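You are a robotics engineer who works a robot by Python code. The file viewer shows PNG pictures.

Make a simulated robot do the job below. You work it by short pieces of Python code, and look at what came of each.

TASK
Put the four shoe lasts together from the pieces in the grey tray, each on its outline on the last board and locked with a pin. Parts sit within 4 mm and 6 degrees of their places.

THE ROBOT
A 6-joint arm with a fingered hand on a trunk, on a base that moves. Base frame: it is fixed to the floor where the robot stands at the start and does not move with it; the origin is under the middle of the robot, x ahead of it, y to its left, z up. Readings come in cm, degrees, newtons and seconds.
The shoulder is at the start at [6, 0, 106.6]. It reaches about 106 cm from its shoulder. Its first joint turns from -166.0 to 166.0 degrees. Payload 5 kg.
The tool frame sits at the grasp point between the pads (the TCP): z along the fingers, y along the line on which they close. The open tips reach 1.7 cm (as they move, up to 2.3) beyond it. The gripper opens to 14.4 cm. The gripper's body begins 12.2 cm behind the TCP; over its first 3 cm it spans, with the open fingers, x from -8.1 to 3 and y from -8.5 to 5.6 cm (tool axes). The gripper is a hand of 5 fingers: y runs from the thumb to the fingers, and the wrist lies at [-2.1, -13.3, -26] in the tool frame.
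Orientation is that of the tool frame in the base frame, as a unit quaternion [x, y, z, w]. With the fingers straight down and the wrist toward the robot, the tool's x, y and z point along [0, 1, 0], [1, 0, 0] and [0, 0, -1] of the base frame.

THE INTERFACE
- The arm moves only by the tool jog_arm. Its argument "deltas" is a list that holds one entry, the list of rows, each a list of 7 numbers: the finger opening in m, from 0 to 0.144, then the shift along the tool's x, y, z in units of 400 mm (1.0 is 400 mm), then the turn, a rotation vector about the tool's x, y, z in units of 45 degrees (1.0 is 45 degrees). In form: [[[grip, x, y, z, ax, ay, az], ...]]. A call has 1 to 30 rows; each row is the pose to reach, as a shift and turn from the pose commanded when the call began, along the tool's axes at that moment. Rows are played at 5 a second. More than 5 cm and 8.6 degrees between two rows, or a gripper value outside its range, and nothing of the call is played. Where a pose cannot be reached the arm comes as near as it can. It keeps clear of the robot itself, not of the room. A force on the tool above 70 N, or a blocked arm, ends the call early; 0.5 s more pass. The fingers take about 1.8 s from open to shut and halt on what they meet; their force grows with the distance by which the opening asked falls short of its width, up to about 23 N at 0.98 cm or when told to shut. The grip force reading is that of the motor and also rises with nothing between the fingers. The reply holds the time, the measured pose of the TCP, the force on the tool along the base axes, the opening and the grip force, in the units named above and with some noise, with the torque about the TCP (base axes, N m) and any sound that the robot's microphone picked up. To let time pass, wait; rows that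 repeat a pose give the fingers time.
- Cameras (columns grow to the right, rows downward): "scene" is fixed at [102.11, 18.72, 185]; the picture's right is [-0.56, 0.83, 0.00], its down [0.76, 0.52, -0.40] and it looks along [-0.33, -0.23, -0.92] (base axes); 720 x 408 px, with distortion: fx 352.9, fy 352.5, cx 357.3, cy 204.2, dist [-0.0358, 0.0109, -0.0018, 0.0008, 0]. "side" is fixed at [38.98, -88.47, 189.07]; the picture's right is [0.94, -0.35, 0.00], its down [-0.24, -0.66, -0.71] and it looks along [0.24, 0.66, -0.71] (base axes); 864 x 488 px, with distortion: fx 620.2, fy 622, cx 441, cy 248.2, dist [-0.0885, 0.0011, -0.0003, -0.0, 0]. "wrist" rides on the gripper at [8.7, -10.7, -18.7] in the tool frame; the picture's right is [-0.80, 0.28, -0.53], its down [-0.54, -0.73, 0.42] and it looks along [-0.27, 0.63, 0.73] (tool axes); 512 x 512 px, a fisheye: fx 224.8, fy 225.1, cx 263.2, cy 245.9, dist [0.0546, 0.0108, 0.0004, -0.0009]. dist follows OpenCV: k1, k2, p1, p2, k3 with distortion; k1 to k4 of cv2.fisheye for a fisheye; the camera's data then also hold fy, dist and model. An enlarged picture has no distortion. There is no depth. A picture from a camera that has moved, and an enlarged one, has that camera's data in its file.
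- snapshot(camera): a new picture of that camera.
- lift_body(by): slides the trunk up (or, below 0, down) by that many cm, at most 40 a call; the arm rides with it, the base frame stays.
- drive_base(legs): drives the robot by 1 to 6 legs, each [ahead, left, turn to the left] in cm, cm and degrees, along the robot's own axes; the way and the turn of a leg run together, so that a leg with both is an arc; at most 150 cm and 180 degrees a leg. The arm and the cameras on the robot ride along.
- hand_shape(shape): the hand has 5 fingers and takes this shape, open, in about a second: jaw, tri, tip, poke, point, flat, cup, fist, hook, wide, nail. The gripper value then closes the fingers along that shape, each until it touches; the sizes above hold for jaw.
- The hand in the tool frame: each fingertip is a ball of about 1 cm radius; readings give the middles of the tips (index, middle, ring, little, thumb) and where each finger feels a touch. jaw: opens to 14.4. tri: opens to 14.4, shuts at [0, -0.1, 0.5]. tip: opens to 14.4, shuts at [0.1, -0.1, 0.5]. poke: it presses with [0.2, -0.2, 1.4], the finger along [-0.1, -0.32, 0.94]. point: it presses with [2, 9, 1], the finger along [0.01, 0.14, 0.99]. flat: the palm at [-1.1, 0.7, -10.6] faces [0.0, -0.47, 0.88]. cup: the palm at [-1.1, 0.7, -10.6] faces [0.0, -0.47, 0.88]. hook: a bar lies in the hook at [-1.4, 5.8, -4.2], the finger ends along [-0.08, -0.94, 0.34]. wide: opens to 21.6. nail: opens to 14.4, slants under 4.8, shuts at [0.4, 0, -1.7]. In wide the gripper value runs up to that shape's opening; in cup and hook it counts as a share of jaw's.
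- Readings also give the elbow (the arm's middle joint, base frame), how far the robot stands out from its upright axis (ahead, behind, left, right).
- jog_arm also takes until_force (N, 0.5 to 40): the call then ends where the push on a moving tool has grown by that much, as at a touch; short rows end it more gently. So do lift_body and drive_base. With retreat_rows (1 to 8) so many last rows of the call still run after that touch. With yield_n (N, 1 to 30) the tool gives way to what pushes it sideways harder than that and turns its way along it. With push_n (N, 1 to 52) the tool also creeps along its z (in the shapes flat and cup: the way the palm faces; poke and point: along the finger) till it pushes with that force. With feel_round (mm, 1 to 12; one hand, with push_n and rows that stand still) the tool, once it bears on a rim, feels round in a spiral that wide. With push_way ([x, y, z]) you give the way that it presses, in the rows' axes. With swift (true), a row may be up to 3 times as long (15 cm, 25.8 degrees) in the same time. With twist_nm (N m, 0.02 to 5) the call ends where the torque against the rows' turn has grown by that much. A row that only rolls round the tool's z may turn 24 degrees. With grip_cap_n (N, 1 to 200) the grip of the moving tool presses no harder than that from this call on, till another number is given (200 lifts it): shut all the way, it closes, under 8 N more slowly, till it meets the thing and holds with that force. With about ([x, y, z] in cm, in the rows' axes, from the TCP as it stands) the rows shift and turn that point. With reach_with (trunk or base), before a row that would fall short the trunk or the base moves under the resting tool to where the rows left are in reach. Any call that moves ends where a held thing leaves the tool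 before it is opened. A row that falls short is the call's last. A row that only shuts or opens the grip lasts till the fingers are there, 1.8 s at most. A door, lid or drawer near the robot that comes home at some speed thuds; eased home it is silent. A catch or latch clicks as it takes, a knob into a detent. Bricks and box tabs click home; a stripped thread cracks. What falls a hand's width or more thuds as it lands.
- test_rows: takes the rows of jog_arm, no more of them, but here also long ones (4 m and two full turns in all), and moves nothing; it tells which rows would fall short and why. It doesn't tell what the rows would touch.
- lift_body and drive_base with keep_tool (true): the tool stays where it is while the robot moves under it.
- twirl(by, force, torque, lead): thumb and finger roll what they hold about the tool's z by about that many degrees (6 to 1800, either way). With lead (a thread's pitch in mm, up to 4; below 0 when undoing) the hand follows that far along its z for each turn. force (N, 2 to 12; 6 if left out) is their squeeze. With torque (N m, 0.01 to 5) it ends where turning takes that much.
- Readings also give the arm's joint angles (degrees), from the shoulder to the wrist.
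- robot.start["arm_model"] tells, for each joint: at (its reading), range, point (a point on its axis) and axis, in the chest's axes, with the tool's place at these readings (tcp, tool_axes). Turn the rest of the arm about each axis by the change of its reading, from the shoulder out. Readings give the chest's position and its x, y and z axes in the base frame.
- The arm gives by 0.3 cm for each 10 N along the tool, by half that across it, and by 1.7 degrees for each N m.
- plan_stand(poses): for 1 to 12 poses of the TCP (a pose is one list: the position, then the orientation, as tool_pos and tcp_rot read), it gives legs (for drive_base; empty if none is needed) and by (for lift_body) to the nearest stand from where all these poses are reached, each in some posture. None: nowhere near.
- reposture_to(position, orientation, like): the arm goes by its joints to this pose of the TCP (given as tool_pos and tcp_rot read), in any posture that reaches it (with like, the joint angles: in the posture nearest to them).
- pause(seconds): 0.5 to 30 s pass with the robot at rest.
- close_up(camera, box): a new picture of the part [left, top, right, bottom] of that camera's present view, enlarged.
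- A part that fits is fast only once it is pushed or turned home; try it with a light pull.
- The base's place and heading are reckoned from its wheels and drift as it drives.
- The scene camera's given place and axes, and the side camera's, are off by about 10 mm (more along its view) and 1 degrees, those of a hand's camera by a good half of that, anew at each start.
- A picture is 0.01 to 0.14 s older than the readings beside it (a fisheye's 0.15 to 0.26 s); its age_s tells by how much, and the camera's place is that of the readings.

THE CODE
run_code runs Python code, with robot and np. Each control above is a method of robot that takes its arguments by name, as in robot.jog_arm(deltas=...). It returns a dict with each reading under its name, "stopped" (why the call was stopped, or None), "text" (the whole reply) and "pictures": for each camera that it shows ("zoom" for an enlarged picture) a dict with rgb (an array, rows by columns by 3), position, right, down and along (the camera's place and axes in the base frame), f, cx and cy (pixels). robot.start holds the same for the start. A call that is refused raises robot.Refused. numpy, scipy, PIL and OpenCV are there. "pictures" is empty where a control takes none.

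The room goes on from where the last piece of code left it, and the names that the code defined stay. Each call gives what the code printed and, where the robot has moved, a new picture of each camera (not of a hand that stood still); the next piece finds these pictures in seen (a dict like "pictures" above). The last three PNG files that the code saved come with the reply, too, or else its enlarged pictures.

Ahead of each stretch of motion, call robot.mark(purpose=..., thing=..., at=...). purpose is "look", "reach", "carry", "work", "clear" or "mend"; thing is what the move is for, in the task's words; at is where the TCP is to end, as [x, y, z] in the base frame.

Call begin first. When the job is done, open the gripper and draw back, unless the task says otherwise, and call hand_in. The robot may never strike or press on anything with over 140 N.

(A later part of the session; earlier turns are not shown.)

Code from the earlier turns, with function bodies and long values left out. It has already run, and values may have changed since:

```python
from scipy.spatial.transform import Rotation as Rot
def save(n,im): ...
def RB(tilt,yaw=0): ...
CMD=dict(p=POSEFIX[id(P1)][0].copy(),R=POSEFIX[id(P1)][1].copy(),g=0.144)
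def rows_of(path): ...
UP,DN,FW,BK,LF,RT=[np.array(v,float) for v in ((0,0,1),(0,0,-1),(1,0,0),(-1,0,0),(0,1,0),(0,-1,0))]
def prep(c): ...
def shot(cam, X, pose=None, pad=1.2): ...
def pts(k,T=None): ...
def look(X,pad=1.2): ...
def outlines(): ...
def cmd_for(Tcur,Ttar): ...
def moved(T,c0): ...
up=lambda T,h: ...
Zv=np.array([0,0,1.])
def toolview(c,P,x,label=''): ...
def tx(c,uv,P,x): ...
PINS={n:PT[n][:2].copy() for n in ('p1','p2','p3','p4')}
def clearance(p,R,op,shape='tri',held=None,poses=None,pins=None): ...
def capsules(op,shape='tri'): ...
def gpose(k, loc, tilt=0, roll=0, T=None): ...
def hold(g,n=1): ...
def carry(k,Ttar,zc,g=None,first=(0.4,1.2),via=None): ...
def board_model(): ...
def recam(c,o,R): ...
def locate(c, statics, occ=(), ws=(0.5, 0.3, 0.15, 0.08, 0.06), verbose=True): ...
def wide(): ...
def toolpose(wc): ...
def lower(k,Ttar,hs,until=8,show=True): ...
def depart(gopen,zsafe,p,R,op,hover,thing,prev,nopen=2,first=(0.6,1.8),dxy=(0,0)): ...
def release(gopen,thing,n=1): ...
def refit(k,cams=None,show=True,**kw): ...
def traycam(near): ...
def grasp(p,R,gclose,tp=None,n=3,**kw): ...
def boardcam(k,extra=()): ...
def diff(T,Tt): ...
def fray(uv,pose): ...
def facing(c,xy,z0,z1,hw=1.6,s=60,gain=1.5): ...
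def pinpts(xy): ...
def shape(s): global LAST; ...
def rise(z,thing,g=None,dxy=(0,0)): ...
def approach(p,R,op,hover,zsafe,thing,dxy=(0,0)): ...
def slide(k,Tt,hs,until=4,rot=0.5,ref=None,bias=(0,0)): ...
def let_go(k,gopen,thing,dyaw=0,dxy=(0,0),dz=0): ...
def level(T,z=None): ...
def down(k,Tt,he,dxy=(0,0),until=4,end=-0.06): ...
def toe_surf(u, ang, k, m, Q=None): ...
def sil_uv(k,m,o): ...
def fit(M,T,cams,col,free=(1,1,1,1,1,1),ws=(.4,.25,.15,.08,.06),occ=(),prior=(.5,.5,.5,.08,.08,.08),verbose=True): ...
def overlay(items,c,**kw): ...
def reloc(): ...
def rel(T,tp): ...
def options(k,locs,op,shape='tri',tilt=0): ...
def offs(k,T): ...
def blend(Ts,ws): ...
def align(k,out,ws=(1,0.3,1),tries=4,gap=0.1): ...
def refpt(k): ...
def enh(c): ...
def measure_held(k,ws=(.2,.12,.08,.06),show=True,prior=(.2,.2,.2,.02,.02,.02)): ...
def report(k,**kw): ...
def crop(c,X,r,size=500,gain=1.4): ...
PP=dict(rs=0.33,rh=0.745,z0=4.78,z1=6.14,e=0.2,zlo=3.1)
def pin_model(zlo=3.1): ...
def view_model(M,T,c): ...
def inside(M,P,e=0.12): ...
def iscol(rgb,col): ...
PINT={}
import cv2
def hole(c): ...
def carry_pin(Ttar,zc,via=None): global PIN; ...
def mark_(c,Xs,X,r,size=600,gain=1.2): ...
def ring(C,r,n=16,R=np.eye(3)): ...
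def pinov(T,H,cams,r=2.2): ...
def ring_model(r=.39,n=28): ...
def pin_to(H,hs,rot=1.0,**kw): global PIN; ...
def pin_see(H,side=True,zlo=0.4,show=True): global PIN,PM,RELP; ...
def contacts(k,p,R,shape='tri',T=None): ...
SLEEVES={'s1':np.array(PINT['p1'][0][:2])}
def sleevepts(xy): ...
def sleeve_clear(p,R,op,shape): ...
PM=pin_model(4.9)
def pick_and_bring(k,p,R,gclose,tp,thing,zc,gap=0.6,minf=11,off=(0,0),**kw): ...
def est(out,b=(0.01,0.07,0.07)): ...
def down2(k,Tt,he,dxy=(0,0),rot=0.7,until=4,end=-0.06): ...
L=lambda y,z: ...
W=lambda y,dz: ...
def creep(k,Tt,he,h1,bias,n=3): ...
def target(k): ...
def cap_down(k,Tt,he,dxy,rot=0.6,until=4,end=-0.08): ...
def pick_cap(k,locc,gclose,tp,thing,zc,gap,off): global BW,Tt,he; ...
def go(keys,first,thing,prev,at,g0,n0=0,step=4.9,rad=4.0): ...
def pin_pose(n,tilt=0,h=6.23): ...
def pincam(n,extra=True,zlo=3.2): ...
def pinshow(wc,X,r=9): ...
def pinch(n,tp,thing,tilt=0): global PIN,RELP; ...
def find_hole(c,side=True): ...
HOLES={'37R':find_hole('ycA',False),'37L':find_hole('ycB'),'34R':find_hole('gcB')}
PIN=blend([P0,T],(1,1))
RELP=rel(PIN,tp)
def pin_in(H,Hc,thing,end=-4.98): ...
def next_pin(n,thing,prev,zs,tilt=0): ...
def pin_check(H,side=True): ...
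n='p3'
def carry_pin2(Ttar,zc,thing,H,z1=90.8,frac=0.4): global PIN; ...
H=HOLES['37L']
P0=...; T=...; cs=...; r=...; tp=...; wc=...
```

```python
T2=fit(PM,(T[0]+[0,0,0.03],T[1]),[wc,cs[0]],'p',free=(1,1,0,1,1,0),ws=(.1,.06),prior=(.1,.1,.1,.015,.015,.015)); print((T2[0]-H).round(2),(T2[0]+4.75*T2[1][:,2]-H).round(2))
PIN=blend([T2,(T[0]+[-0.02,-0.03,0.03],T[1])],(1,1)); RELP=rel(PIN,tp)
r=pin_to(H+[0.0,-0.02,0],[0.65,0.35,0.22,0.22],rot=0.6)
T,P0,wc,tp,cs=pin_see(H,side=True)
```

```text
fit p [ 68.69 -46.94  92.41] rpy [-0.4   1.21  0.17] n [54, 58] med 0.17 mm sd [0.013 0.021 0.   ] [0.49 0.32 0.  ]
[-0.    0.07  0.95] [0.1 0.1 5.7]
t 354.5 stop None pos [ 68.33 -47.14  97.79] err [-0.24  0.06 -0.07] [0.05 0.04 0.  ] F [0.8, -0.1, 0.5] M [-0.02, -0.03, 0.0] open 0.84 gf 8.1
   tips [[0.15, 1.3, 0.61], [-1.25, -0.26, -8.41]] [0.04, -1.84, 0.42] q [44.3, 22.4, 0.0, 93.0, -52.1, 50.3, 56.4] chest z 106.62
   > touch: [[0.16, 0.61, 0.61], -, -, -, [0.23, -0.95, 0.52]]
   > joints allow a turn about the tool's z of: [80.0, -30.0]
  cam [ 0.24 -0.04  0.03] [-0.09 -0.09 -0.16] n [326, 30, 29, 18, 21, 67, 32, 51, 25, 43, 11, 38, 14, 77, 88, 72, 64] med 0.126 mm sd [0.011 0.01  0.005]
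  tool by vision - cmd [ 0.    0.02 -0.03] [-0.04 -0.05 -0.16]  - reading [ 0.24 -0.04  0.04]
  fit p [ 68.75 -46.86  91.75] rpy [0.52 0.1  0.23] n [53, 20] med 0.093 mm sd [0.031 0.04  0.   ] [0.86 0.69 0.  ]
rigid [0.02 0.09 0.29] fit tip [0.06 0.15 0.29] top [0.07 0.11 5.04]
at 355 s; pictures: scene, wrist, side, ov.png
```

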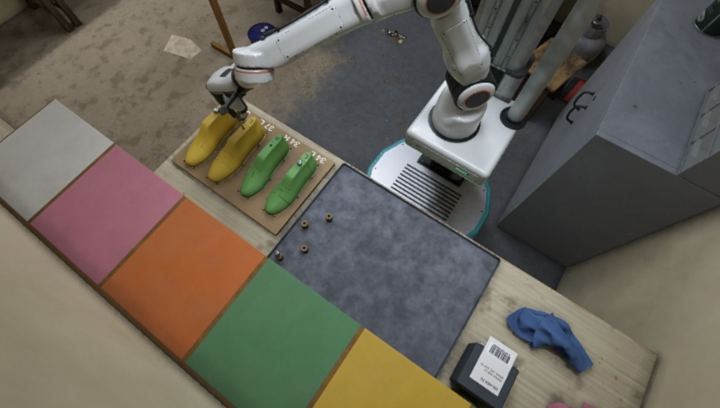

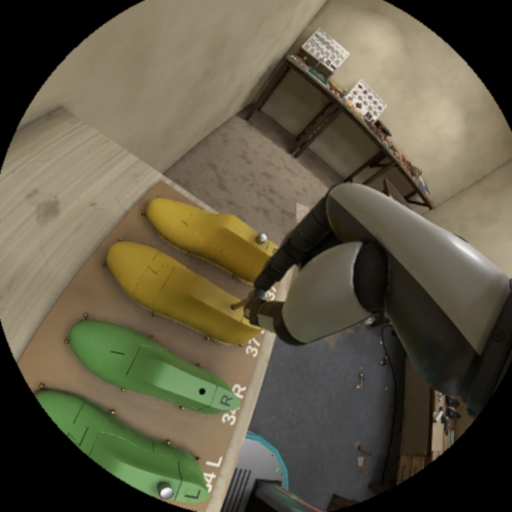

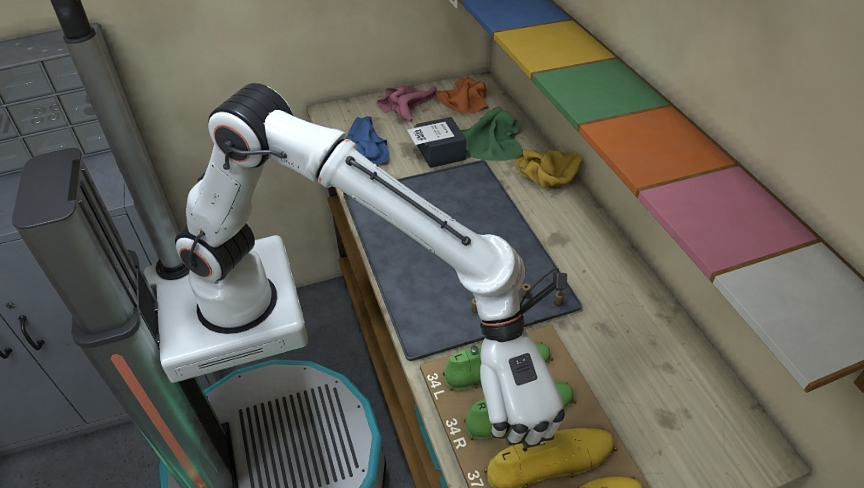

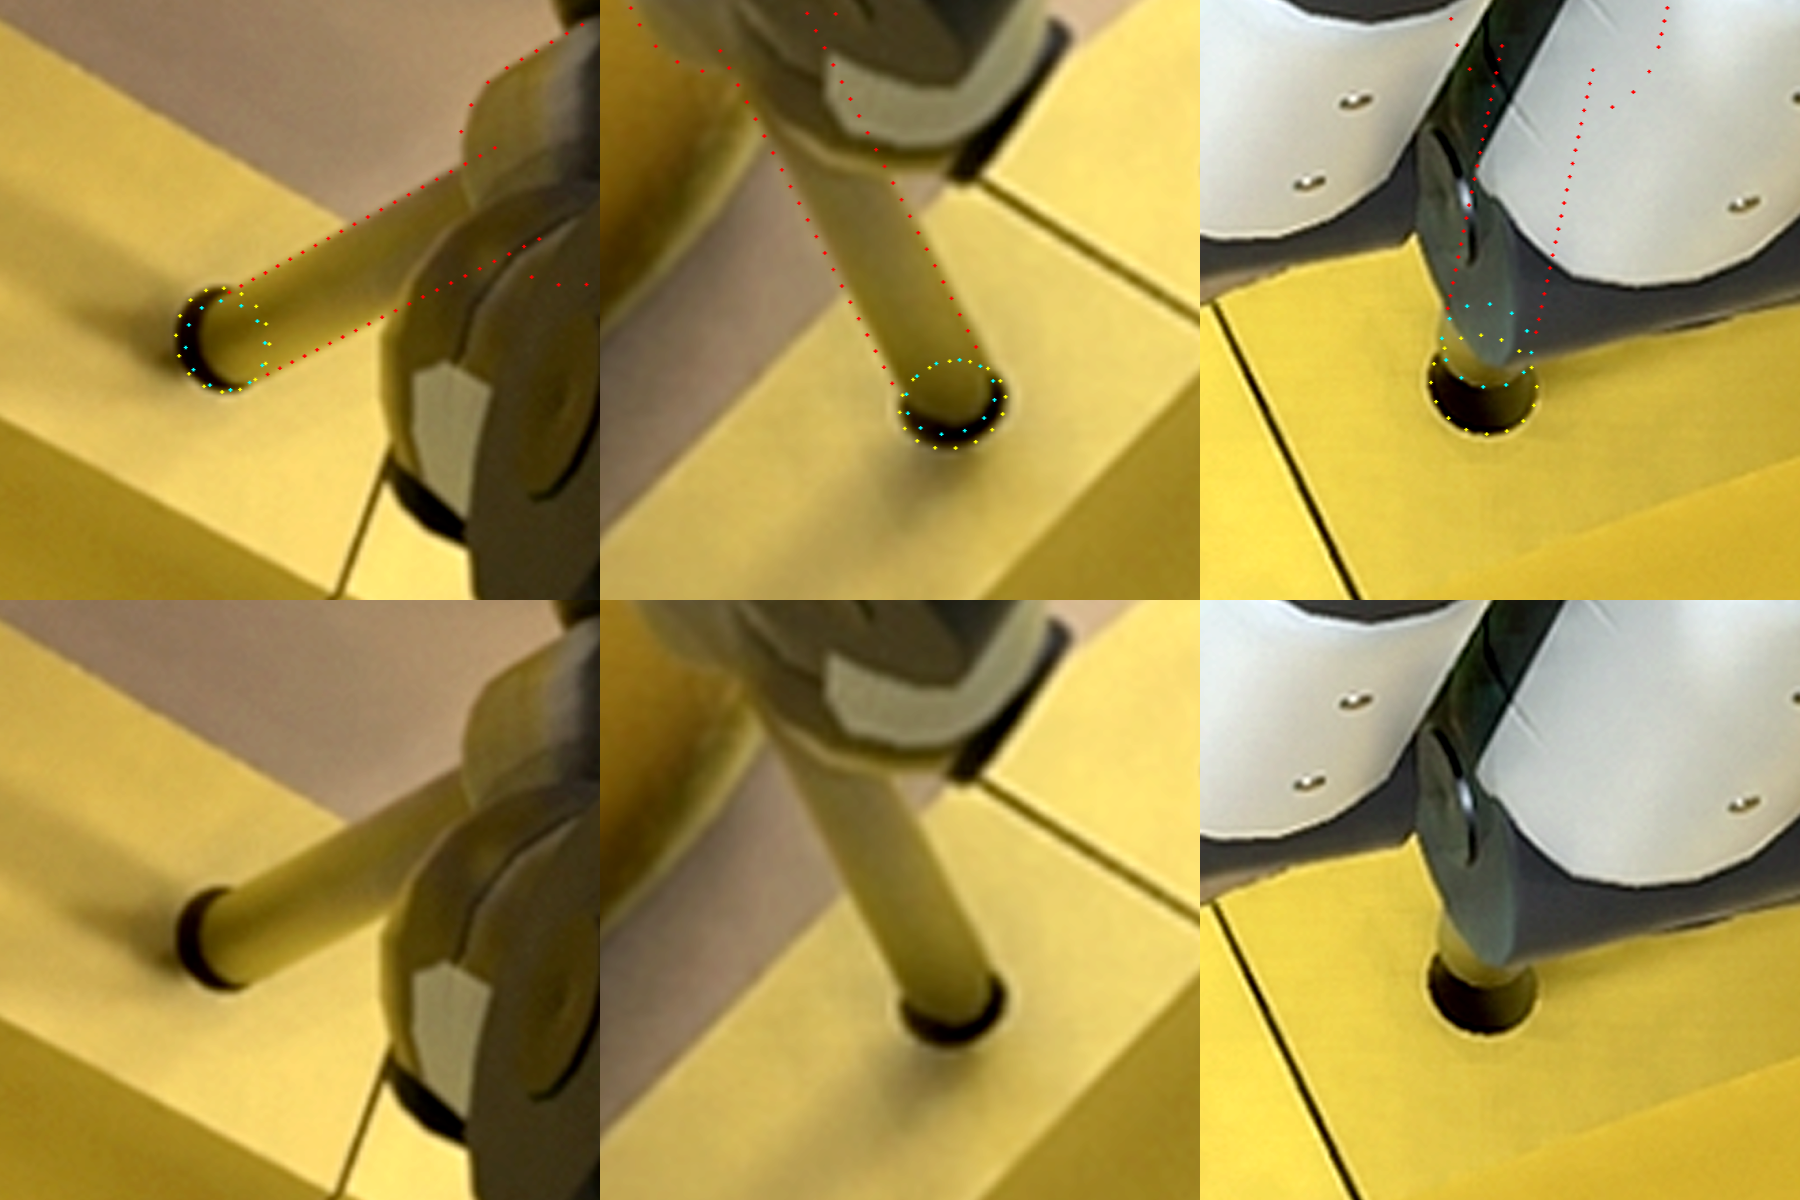

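```python
PIN=(H+[0.025,0.07,0.26],P0[1]); RELP=rel(PIN,tp)
r=pin_in(H,H+[-0.01,-0.05,0],'pin for last 37 L')
```

```text
t 358.6 stop stopped in row 16: the force on the tool changed by as much as was asked; the commanded pose now lies on the row's line, as far along as the tool got pos [ 68.44 -47.28  92.76] err [-0.24  0.06 -0.07] [0.05 0.04 0.  ] F [-0.1, -0.5, 1.6] M [-0.03, -0.04, -0.02] open 0.97 gf 14.8
   tips [[0.07, 1.24, 0.66], [-1.18, -0.27, -8.33]] [0.02, -1.74, 0.43] q [44.4, 25.7, 0.0, 95.7, -55.1, 44.9, 64.0] chest z 106.61
   > touch: [[0.24, 0.61, 0.64], -, -, -, [0.12, -0.91, 0.4]]
   > joints allow a turn about the tool's z of: [90.0, -20.0]
   > stopped in row 16: the force on the tool changed by as much as was asked; the commanded pose now lies on the row's line, as far along as the tool got
  cam [0.16 0.   0.03] [-0.15 -0.09 -0.19] n [285, 20, 27, 16, 15, 64, 33, 49, 28, 41, 11, 37, 14, 53, 87, 51, 64] med 0.124 mm sd [0.009 0.009 0.005]
  tool by vision - cmd [-0.08  0.05 -0.02] [-0.1  -0.05 -0.19]  - reading [ 0.16 -0.02  0.05]
rigid [ 0.05 -0.05 -4.76]
at 359 s; pictures: scene, wrist, side, ov.png
```

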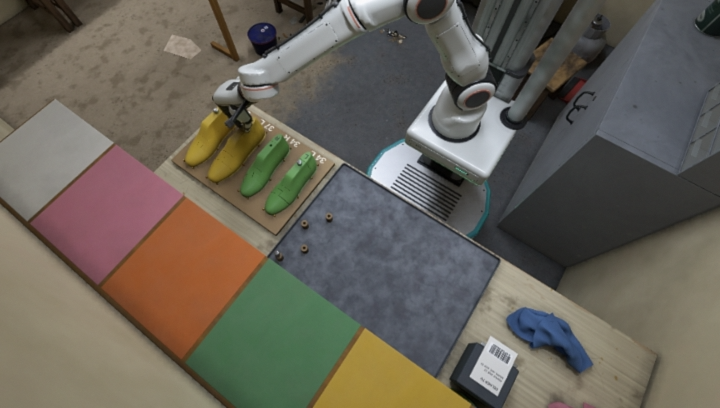

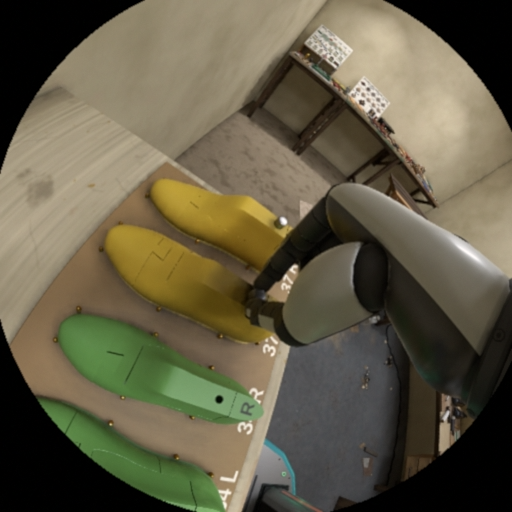

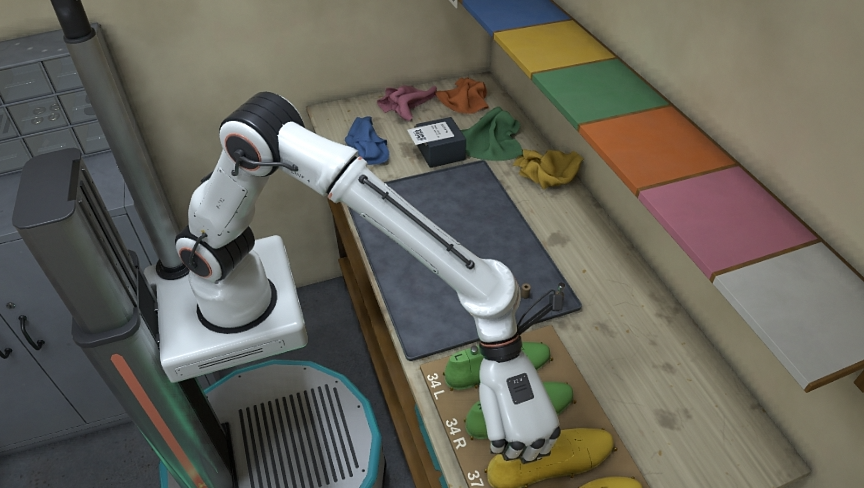

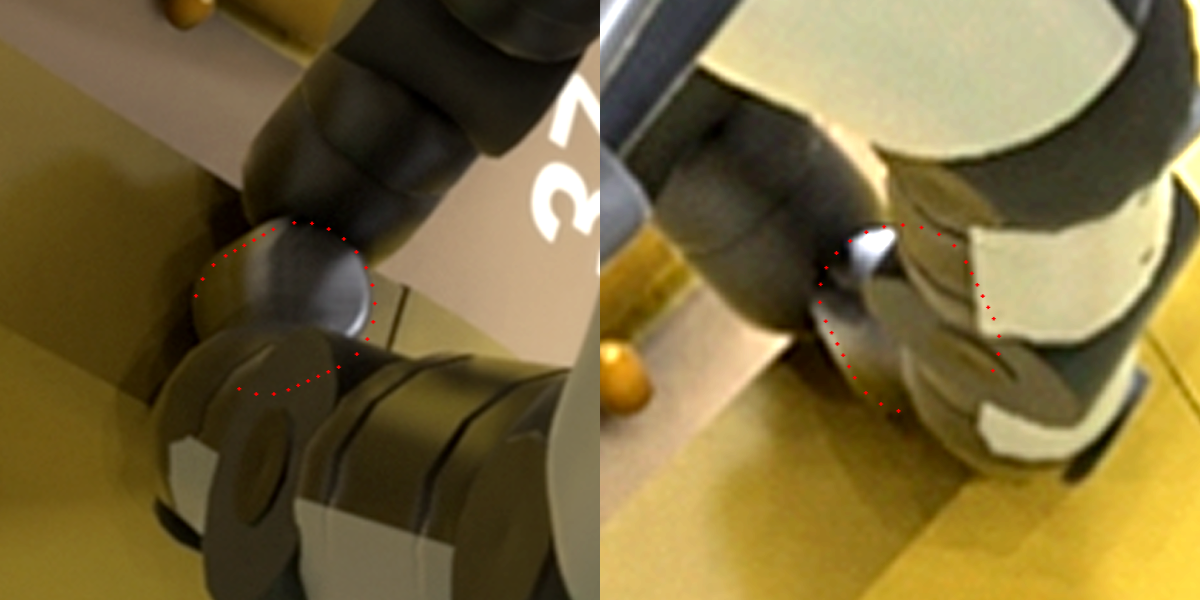

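```python
YAW={'p4':20}
def pin_pose(n,tilt=0,h=6.23):
    R=RB(tilt,YAW.get(n,0)); c=PINT[n][0]*[1,1,0]+[0,0,82.70+h-0.5]
    return c-R@[0.04,-0.04,0.5],R
n='p4'; p,R=pin_pose(n,h=6.13)
print(p,'wrist',(p+R@[-2.1,-13.3,-26]).round(1),'cam',(p+R@[8.7,-10.7,-18.7]).round(1))
t=robot.test_rows(deltas=[rows_of([(np.r_[CMD['p'][:2],96.4],CMD['R'],.026),(np.r_[p[:2],93.3],R,.026),(p,R,.026),(p+7*Zv,R,.026)])])['text']; print(t)
if t.startswith('every row'):
    r,wc,tp=next_pin(n,'pin for last 34 R','pin for last 37 L',96.4)
    wc1,tp1=pincam(n,False)
    save('ov',np.hstack([cv2.resize(pinshow(wc,np.array([91,-13,87.]),10),(600,600),interpolation=cv2.INTER_AREA)]+pin_check(H,True)))
```

```text
[ 93.34738782 -14.04590075  88.83      ] wrist [ 86.8  -2.3 114.8] cam [ 97.9  -1.  107.5]
every row is in reach
fingertips at the last pose, as now bent (base frame): [[93.6, -15.2, 95.1], [91.8, -14.2, 104.0], [89.5, -14.7, 105.0], [87.9, -15.1, 105.7], [92.5, -12.5, 95.3]]
14
t 364.0 stop None pos [ 93.07 -14.11  91.38] err [-0.28 -0.06 -0.15] [-0.05 -0.36 -0.08] F [-0.6, -0.4, -1.3] M [0.01, 0.01, -0.04] open 2.76 gf 0.1
   tips [[0.03, 2.26, 0.6], [-1.17, -0.64, -6.75]] [-0.01, -2.42, 0.41] q [7.2, 33.6, 0.0, 85.3, -59.6, 59.5, 72.2] chest z 106.61
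   > joints allow a turn about the tool's z of: [60.0, -40.0]
  cam [0.08 0.08 0.23] [ 0.07 -0.11 -0.03] n [37, 28, 28, 28] med 0.076 mm sd [0.057 0.07  0.061]
  cam [ 0.16 -0.03 -0.19] [-0.08  0.4  -0.12] n [36, 28, 28, 28, 51, 21, 7, 7, 1, 0, 0, 59, 3] med 0.156 mm sd [0.019 0.021 0.024]
  tool by vision - cmd [-0.16 -0.   -0.08] [-0.06 -0.07 -0.23]  - reading [0.12 0.06 0.07]
  cam [0.08 0.08 0.23] [ 0.07 -0.11 -0.03] n [37, 28, 28, 28] med 0.074 mm sd [0.057 0.07  0.061]
  tool by vision - cmd [-0.16  0.04  0.05] [ 0.02 -0.47 -0.11]  - reading [0.11 0.11 0.2 ]
at 364 s; pictures: scene, wrist, side, ov.png
```

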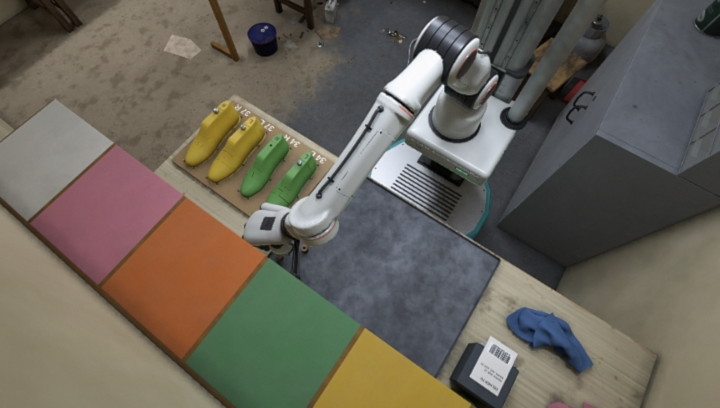

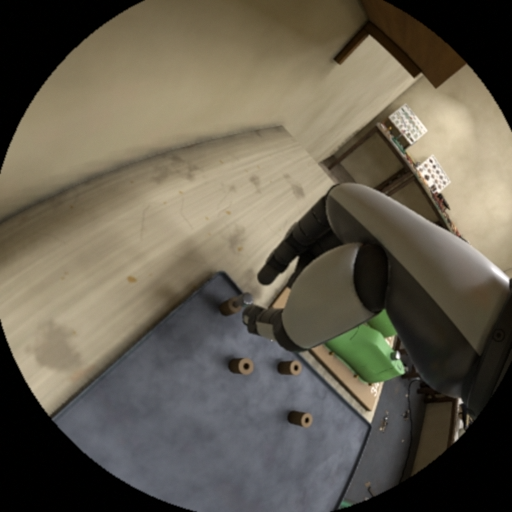

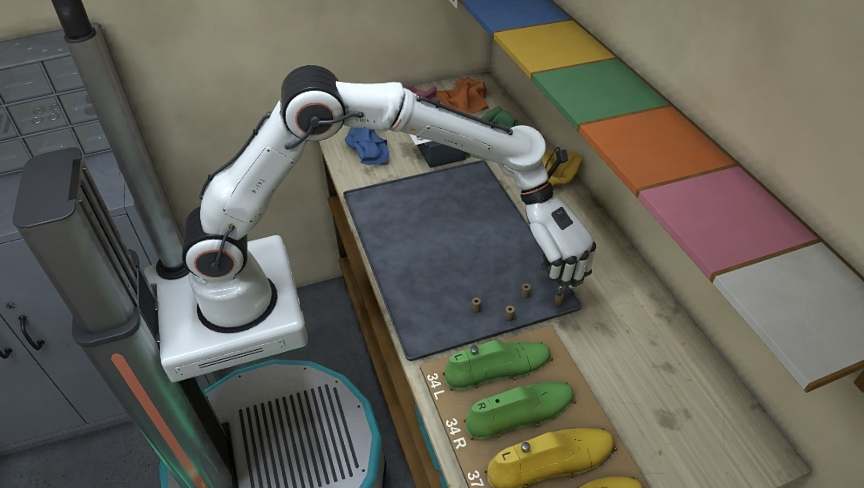

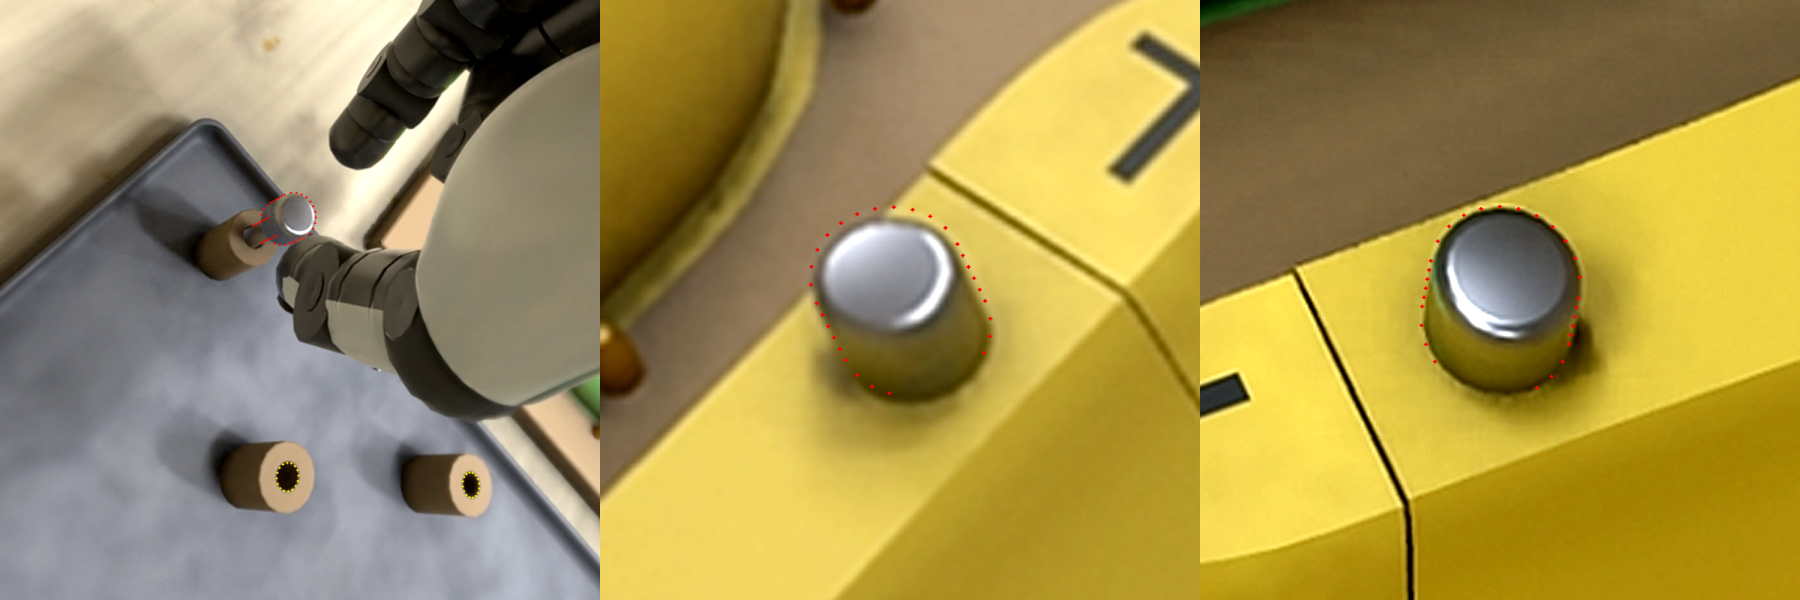

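```python
r,wc,tp=pinch(n,((tp[0]+tp1[0])/2,tp[1]),'pin for last 34 R')
e=np.degrees(Rot.from_matrix(tp[1]@CMD['R'].T).magnitude())
if e>1.0:
    RELP=rel(PIN,(CMD['p']+[0,0,-0.05],CMD['R'])); print('vision fix doubtful, using commanded pose')
H=HOLES['34R']; Rz=Rot.from_euler('z',-20,degrees=True).as_matrix()
if r['grasp_force']>10 and not r['stopped'] and 0.7<r['opening']<1.2:
    r=carry_pin2((H+[0,-0.08,1.0],Rz),92.9,'pin for last 34 R',H,z1=89.6,frac=0.5)
    SLEEVES['s4']=PINS.pop('p4')
    T,P0,wc,tp,cs=pin_see(H,side=True)
```

```text
t 366.7 stop None pos [ 93.29 -14.08  88.74] err [-0.06 -0.03 -0.09] [-0.05 -0.36 -0.08] F [-0.5, -1.0, -0.2] M [0.0, 0.01, -0.01] open 1.09 gf 15.3
   tips [[0.3, 1.25, 0.49], [-1.22, -0.5, -7.94]] [-0.13, -1.73, 0.36] q [7.2, 35.7, 0.0, 86.0, -60.6, 57.1, 75.5] chest z 106.62
   > mean force: [0.01, -0.12, -0.11]
   > touch: [[0.16, 0.59, 0.59], -, -, -, [0.09, -0.79, 0.36]]
   > joints allow a turn about the tool's z of: [60.0, -40.0]
  cam [-0.02 -0.02  0.24] [ 0.18 -0.34 -0.  ] n [29, 28, 28, 28] med 0.105 mm sd [0.055 0.068 0.07 ]
  cam [ 0.02  0.08 -0.05] [-0.19  0.06  0.03] n [29, 28, 28, 28, 25, 16, 1, 19, 0, 6, 0, 47, 0] med 0.167 mm sd [0.026 0.028 0.036]
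  tool by vision - cmd [0.04 0.02 0.08] [-0.06 -0.64 -0.05]  - reading [0.1  0.06 0.17]
[-0.07 -0.06  6.22]
15
t 370.9 stop None pos [ 68.19 -36.54  97.76] err [-0.03 -0.04 -0.17] [-0.23  0.   -0.11] F [-0.4, -0.1, 0.0] M [-0.01, 0.03, 0.01] open 1.09 gf 15.3
   tips [[0.3, 1.25, 0.49], [-1.2, -0.26, -8.27]] [0.01, -1.56, 0.31] q [35.6, 12.0, 0.0, 107.0, -57.3, 53.6, 67.0] chest z 106.63
   > touch: [[0.08, 0.55, 0.56], -, -, -, [0.04, -0.84, 0.44]]
   > joints allow a turn about the tool's z of: [110.0, -30.0]
  cam [ 0.08 -0.01  0.11] [-0.15 -0.13 -0.13] n [247, 27, 26, 20, 24, 62, 35, 42, 22, 38, 14, 33, 15, 81, 84, 65, 62] med 0.144 mm sd [0.014 0.01  0.01 ]
  tool by vision - cmd [ 0.07 -0.08 -0.05] [-0.38 -0.13 -0.24]  - reading [ 0.1  -0.04  0.12]
  fit p [ 68.59 -36.16  91.67] rpy [  5.03  -1.74 -20.25] n [55, 34] med 0.134 mm sd [0.018 0.024 0.   ] [0.69 0.45 0.  ]
rigid [-0.02 -0.18  0.86] fit tip [0.33 0.22 0.88] top [ 0.05 -0.12  5.61]
at 371 s; pictures: scene, wrist, side, ov.png
```

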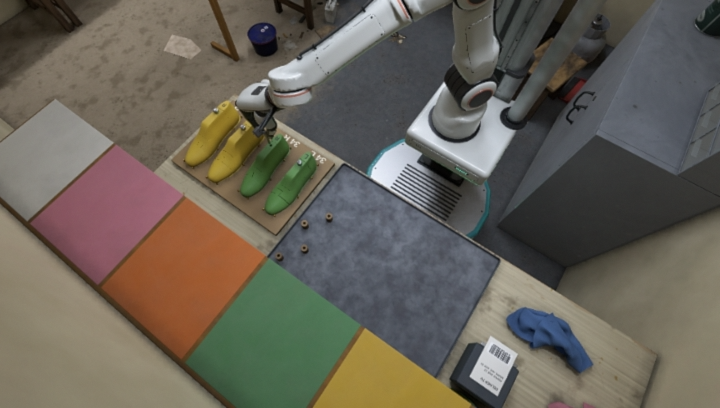

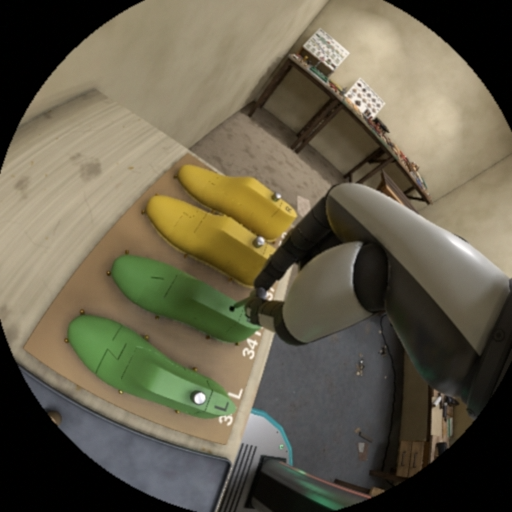

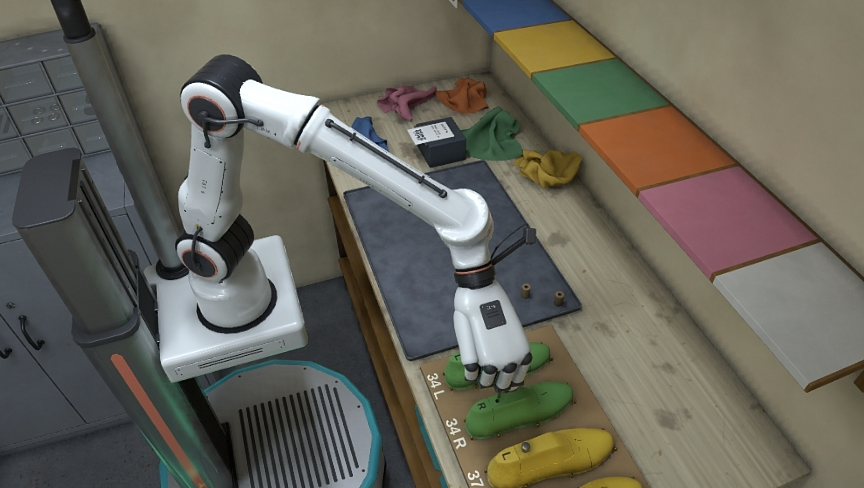

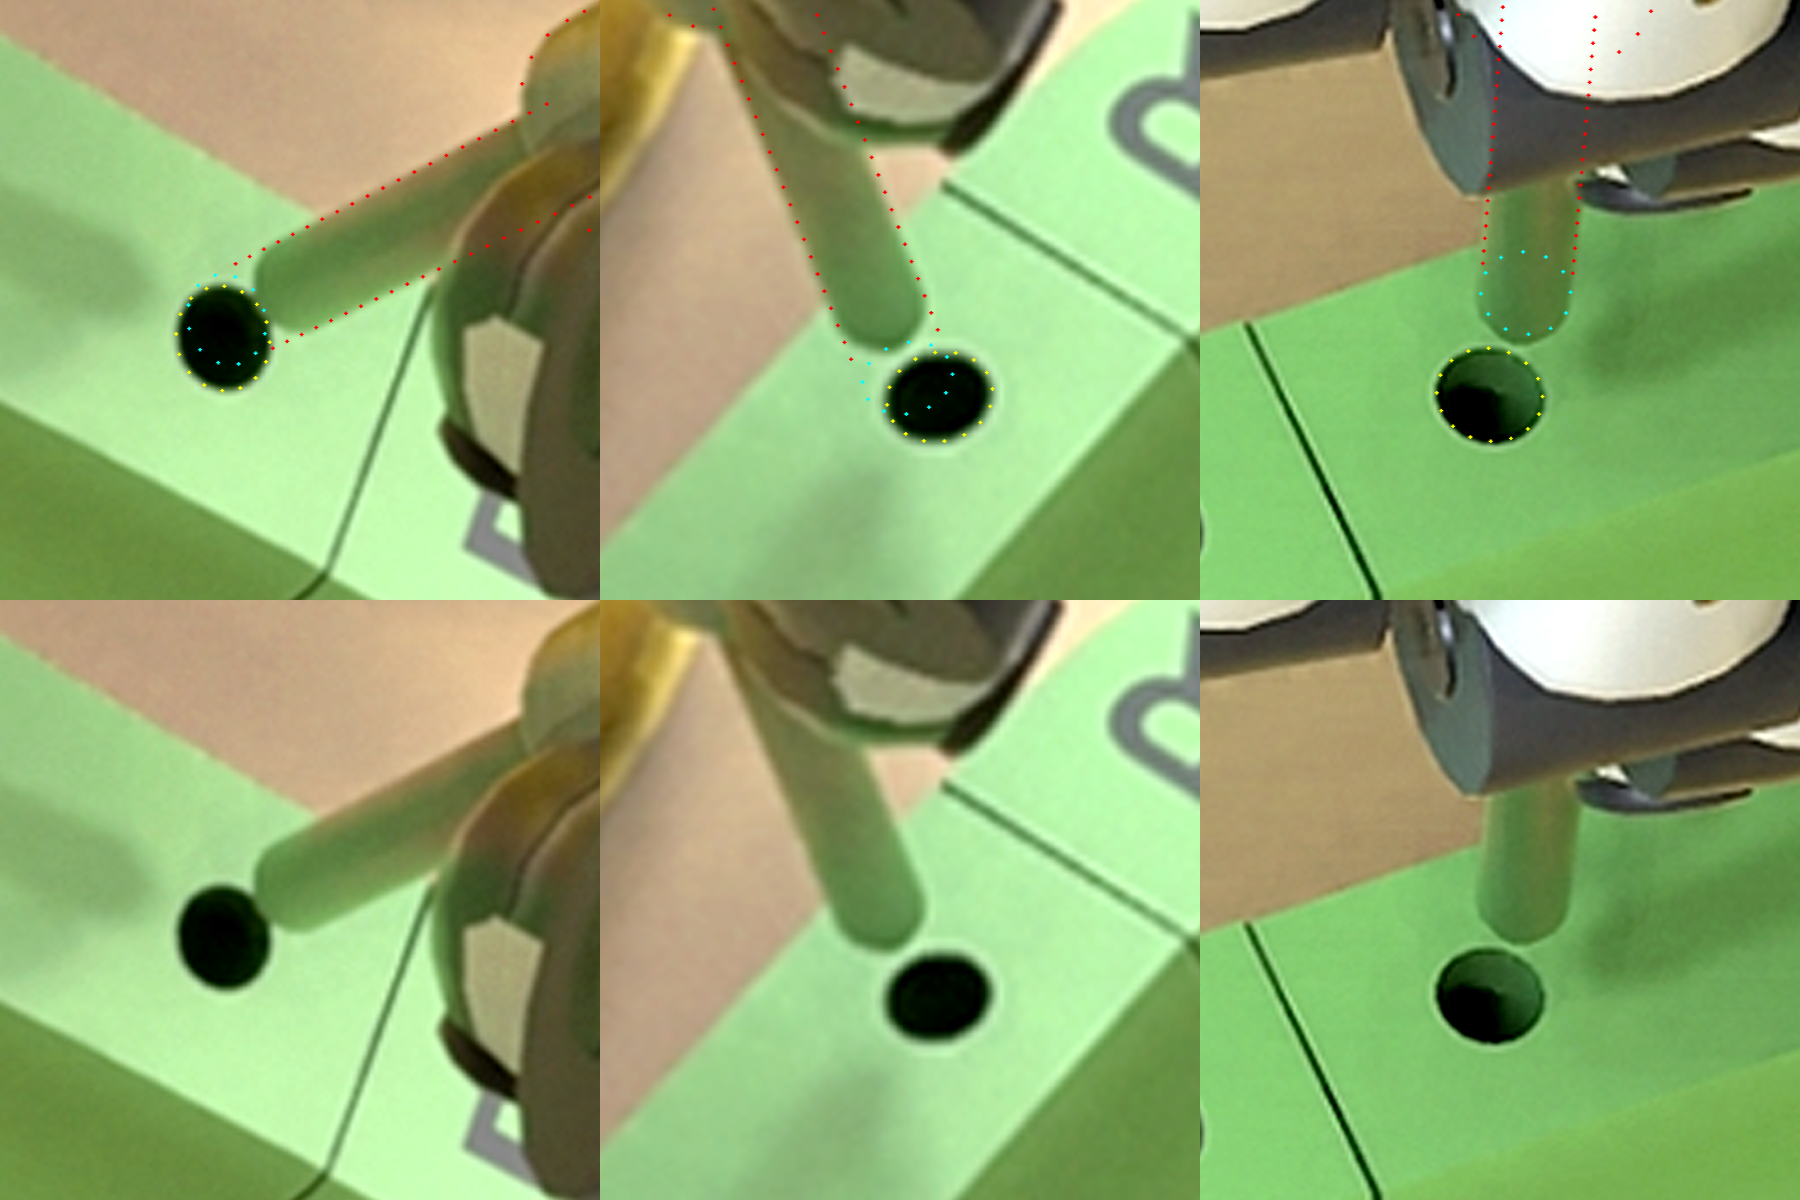

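```python
_view_model=view_model
def view_model(M,T,c):
    V=_view_model(M,T,c)
    if M['kind']!='p' or 'sil' in M or M['zlo']>1: return V
    o=T[1].T@(c['position']-T[0]); e=0.28; v=o-[0,0,e]; v/=np.linalg.norm(v); a=np.arctan2(v[1],v[0]); P=[];Tn=[]
    for b in np.linspace(-1.1,1.1,15):
        ph=a+b; er=np.array([np.cos(ph),np.sin(ph),0]); n_=er*v[2]-UP*(er@v); n_/=np.linalg.norm(n_)
        P.append(er*(PP['rs']-e)+[0,0,e]+e*n_); Tn.append(np.cross(n_,v))
    P=np.array(P); Tn=np.array(Tn); W=o-P; W/=np.linalg.norm(W,axis=1)[:,None]
    return dict(V,P=np.vstack([V['P'],P]),T=np.vstack([V['T'],Tn/np.linalg.norm(Tn,axis=1)[:,None]]),N1=np.vstack([V['N1'],W]),N2=np.vstack([V['N2'],-W]),name=np.r_[V['name'],['head']*15],n0=len(V['P'])+15)
T0=(H+[0.15,-0.2,0.95],Rot.from_euler('y',-1,degrees=True).as_matrix()@P0[1])
T2=fit(PM,T0,[wc]+cs,'p',free=(1,1,1,1,1,0),ws=(.2,.12,.08,.06),prior=(.2,.2,.15,.03,.03,.03)); print((T2[0]-H).round(2),(T2[0]+4.75*T2[1][:,2]-H).round(2))
save('ov',pinov(T2,H,[wc]+cs))
```

```text
fit p [ 68.41 -36.45  91.87] rpy [ -0.63  -0.39 -20.19] n [71, 70, 52] med 0.187 mm sd [0.006 0.007 0.01 ] [0.14 0.13 0.  ]
[ 0.14 -0.07  1.08] [ 0.13 -0.01  5.83]
at 371 s; pictures: ov.png
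```

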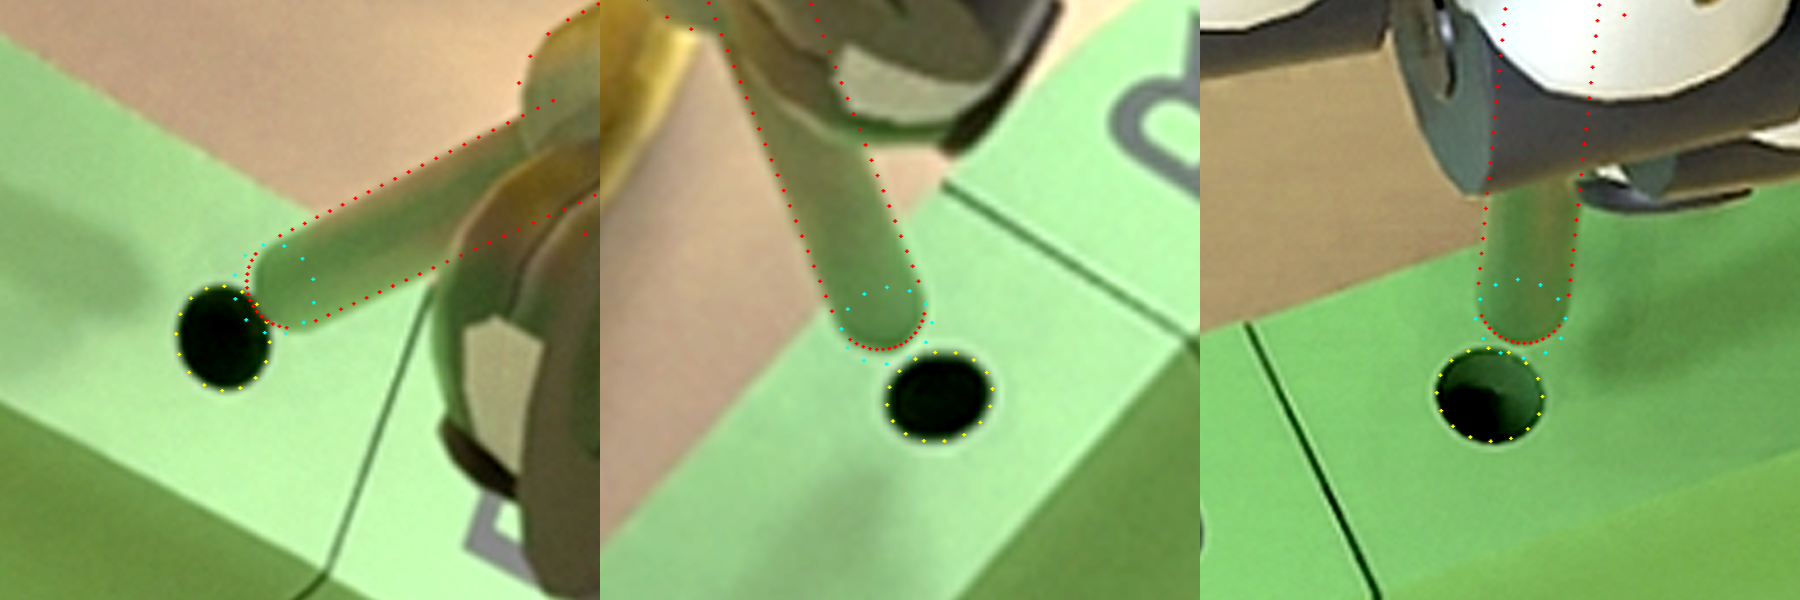

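```python
PIN=(T2[0]+[0,-0.015,0],T2[1]); RELP=rel(PIN,tp)
def pin_see2(H):
    wc,tp=boardcam(None); P0=(tp[0]+tp[1]@RELP[0],tp[1]@RELP[1]); X=H+2.0*Zv
    cs=[shot('scene',[X],pad=3.5),shot('side',[X],pad=3.5)]
    T=fit(PM,P0,[wc]+cs,'p',free=(1,1,1,1,1,0),ws=(.12,.08,.06),prior=(.1,.1,.06,.01,.01,.01))
    print('rigid',(P0[0]-H).round(2),'fit tip',(T[0]-H).round(2),'top',(T[0]+4.75*T[1][:,2]-H).round(2))
    save('ov',pinov(T,H,[wc]+cs)); return T,P0,wc,tp,cs
r=pin_to(H+[0.0,-0.03,0],[0.7,0.38,0.22,0.22],rot=0.4)
T,P0,wc,tp,cs=pin_see2(H)
```

```text
t 371.8 stop None pos [ 67.95 -36.51  97.08] err [-0.13 -0.04  0.01] [-0.52 -0.06 -0.11] F [-0.5, 0.0, -0.2] M [0.02, 0.0, -0.02] open 1.09 gf 14.9
   tips [[0.3, 1.25, 0.49], [-1.2, -0.26, -8.27]] [0.01, -1.56, 0.31] q [35.6, 12.4, 0.0, 107.9, -57.9, 52.4, 68.5] chest z 106.63
   > touch: [[0.07, 0.62, 0.6], -, -, -, [0.08, -0.8, 0.42]]
   > joints allow a turn about the tool's z of: [120.0, -30.0]
  cam [ 0.17  0.05 -0.04] [-0.11 -0.11 -0.16] n [255, 27, 22, 22, 24, 62, 33, 40, 24, 37, 14, 33, 15, 84, 82, 66, 61] med 0.137 mm sd [0.014 0.01  0.01 ]
  tool by vision - cmd [ 0.04 -0.   -0.03] [-0.63 -0.16 -0.27]  - reading [ 0.17  0.03 -0.04]
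  fit p [ 68.2  -36.34  91.  ] rpy [ -0.76   0.08 -20.21] n [68, 76, 46] med 0.146 mm sd [0.005 0.007 0.012] [0.17 0.14 0.  ]
rigid [-0.03  0.02  0.25] fit tip [-0.07  0.04  0.21] top [-0.04  0.09  4.96]
at 372 s; pictures: scene, wrist, side, ov.png
```

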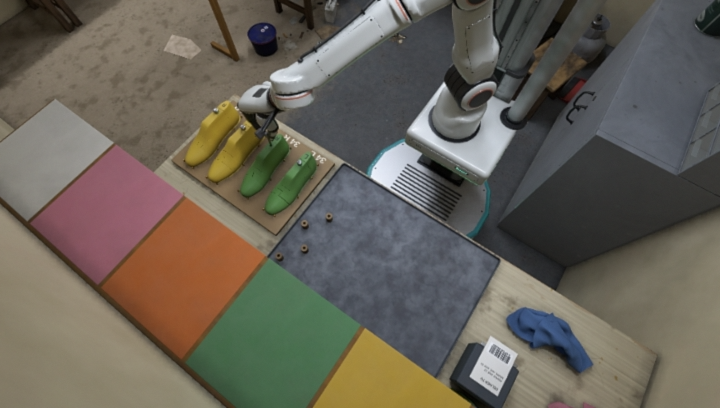

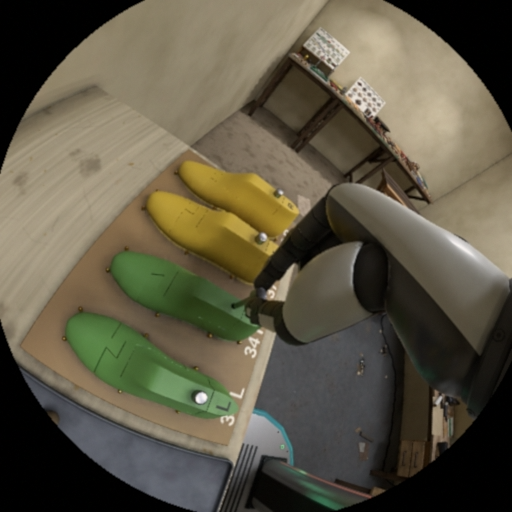

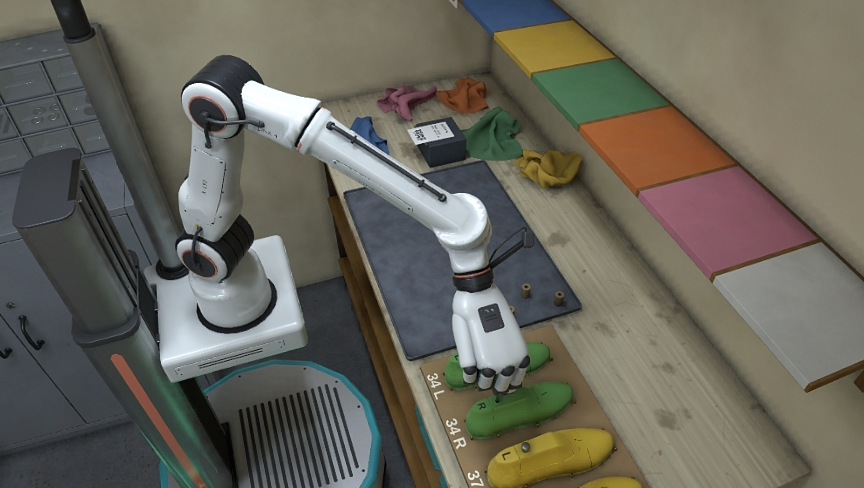

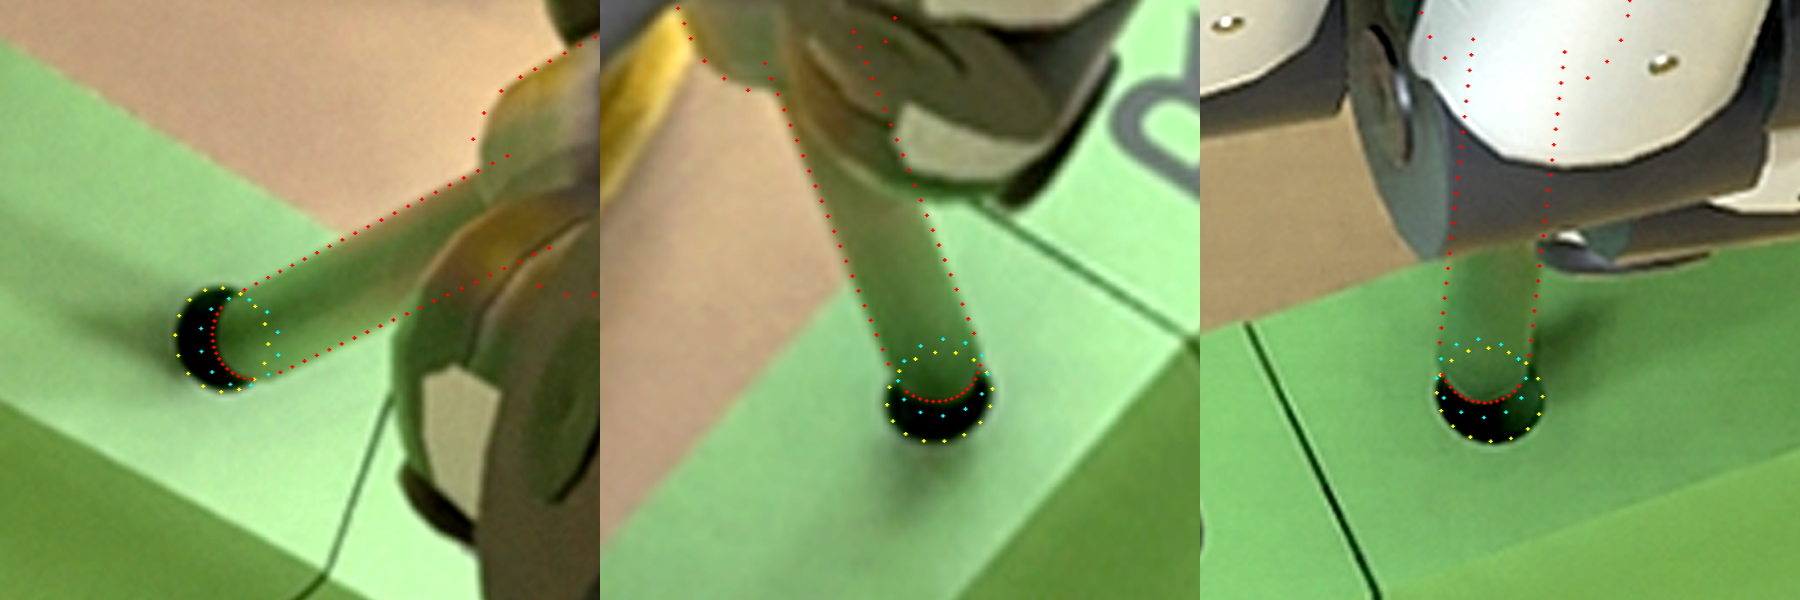

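```python
PIN=T; RELP=rel(PIN,tp)
r=pin_in(H,H+[-0.02,-0.04,0],'pin for last 34 R')
```

```text
t 375.8 stop stopped in row 16: the force on the tool changed by as much as was asked; the commanded pose now lies on the row's line, as far along as the tool got pos [ 68.   -36.55  91.91] err [-0.13 -0.04  0.01] [-0.52 -0.17 -0.11] F [-0.1, -0.3, 1.2] M [-0.05, 0.01, 0.03] open 1.08 gf 14.8
   tips [[0.3, 1.25, 0.49], [-1.2, -0.26, -8.27]] [0.06, -1.7, 0.4] q [35.6, 16.3, 0.0, 110.5, -61.6, 47.0, 77.3] chest z 106.62
   > touch: [[0.1, 0.72, 0.55], -, -, -, [0.05, -0.81, 0.39]]
   > joints allow a turn about the tool's z of: [180.0, -30.0]
   > stopped in row 16: the force on the tool changed by as much as was asked; the commanded pose now lies on the row's line, as far along as the tool got
  cam [0.23 0.01 0.06] [-0.13 -0.07 -0.13] n [216, 29, 13, 16, 22, 62, 29, 38, 28, 36, 12, 31, 15, 89, 46, 60, 63] med 0.134 mm sd [0.012 0.008 0.009]
  tool by vision - cmd [ 0.1  -0.05  0.09] [-0.65 -0.25 -0.25]  - reading [ 0.23 -0.01  0.08]
rigid [ 0.05 -0.06 -4.85]
at 376 s; pictures: scene, wrist, side, ov.png
```

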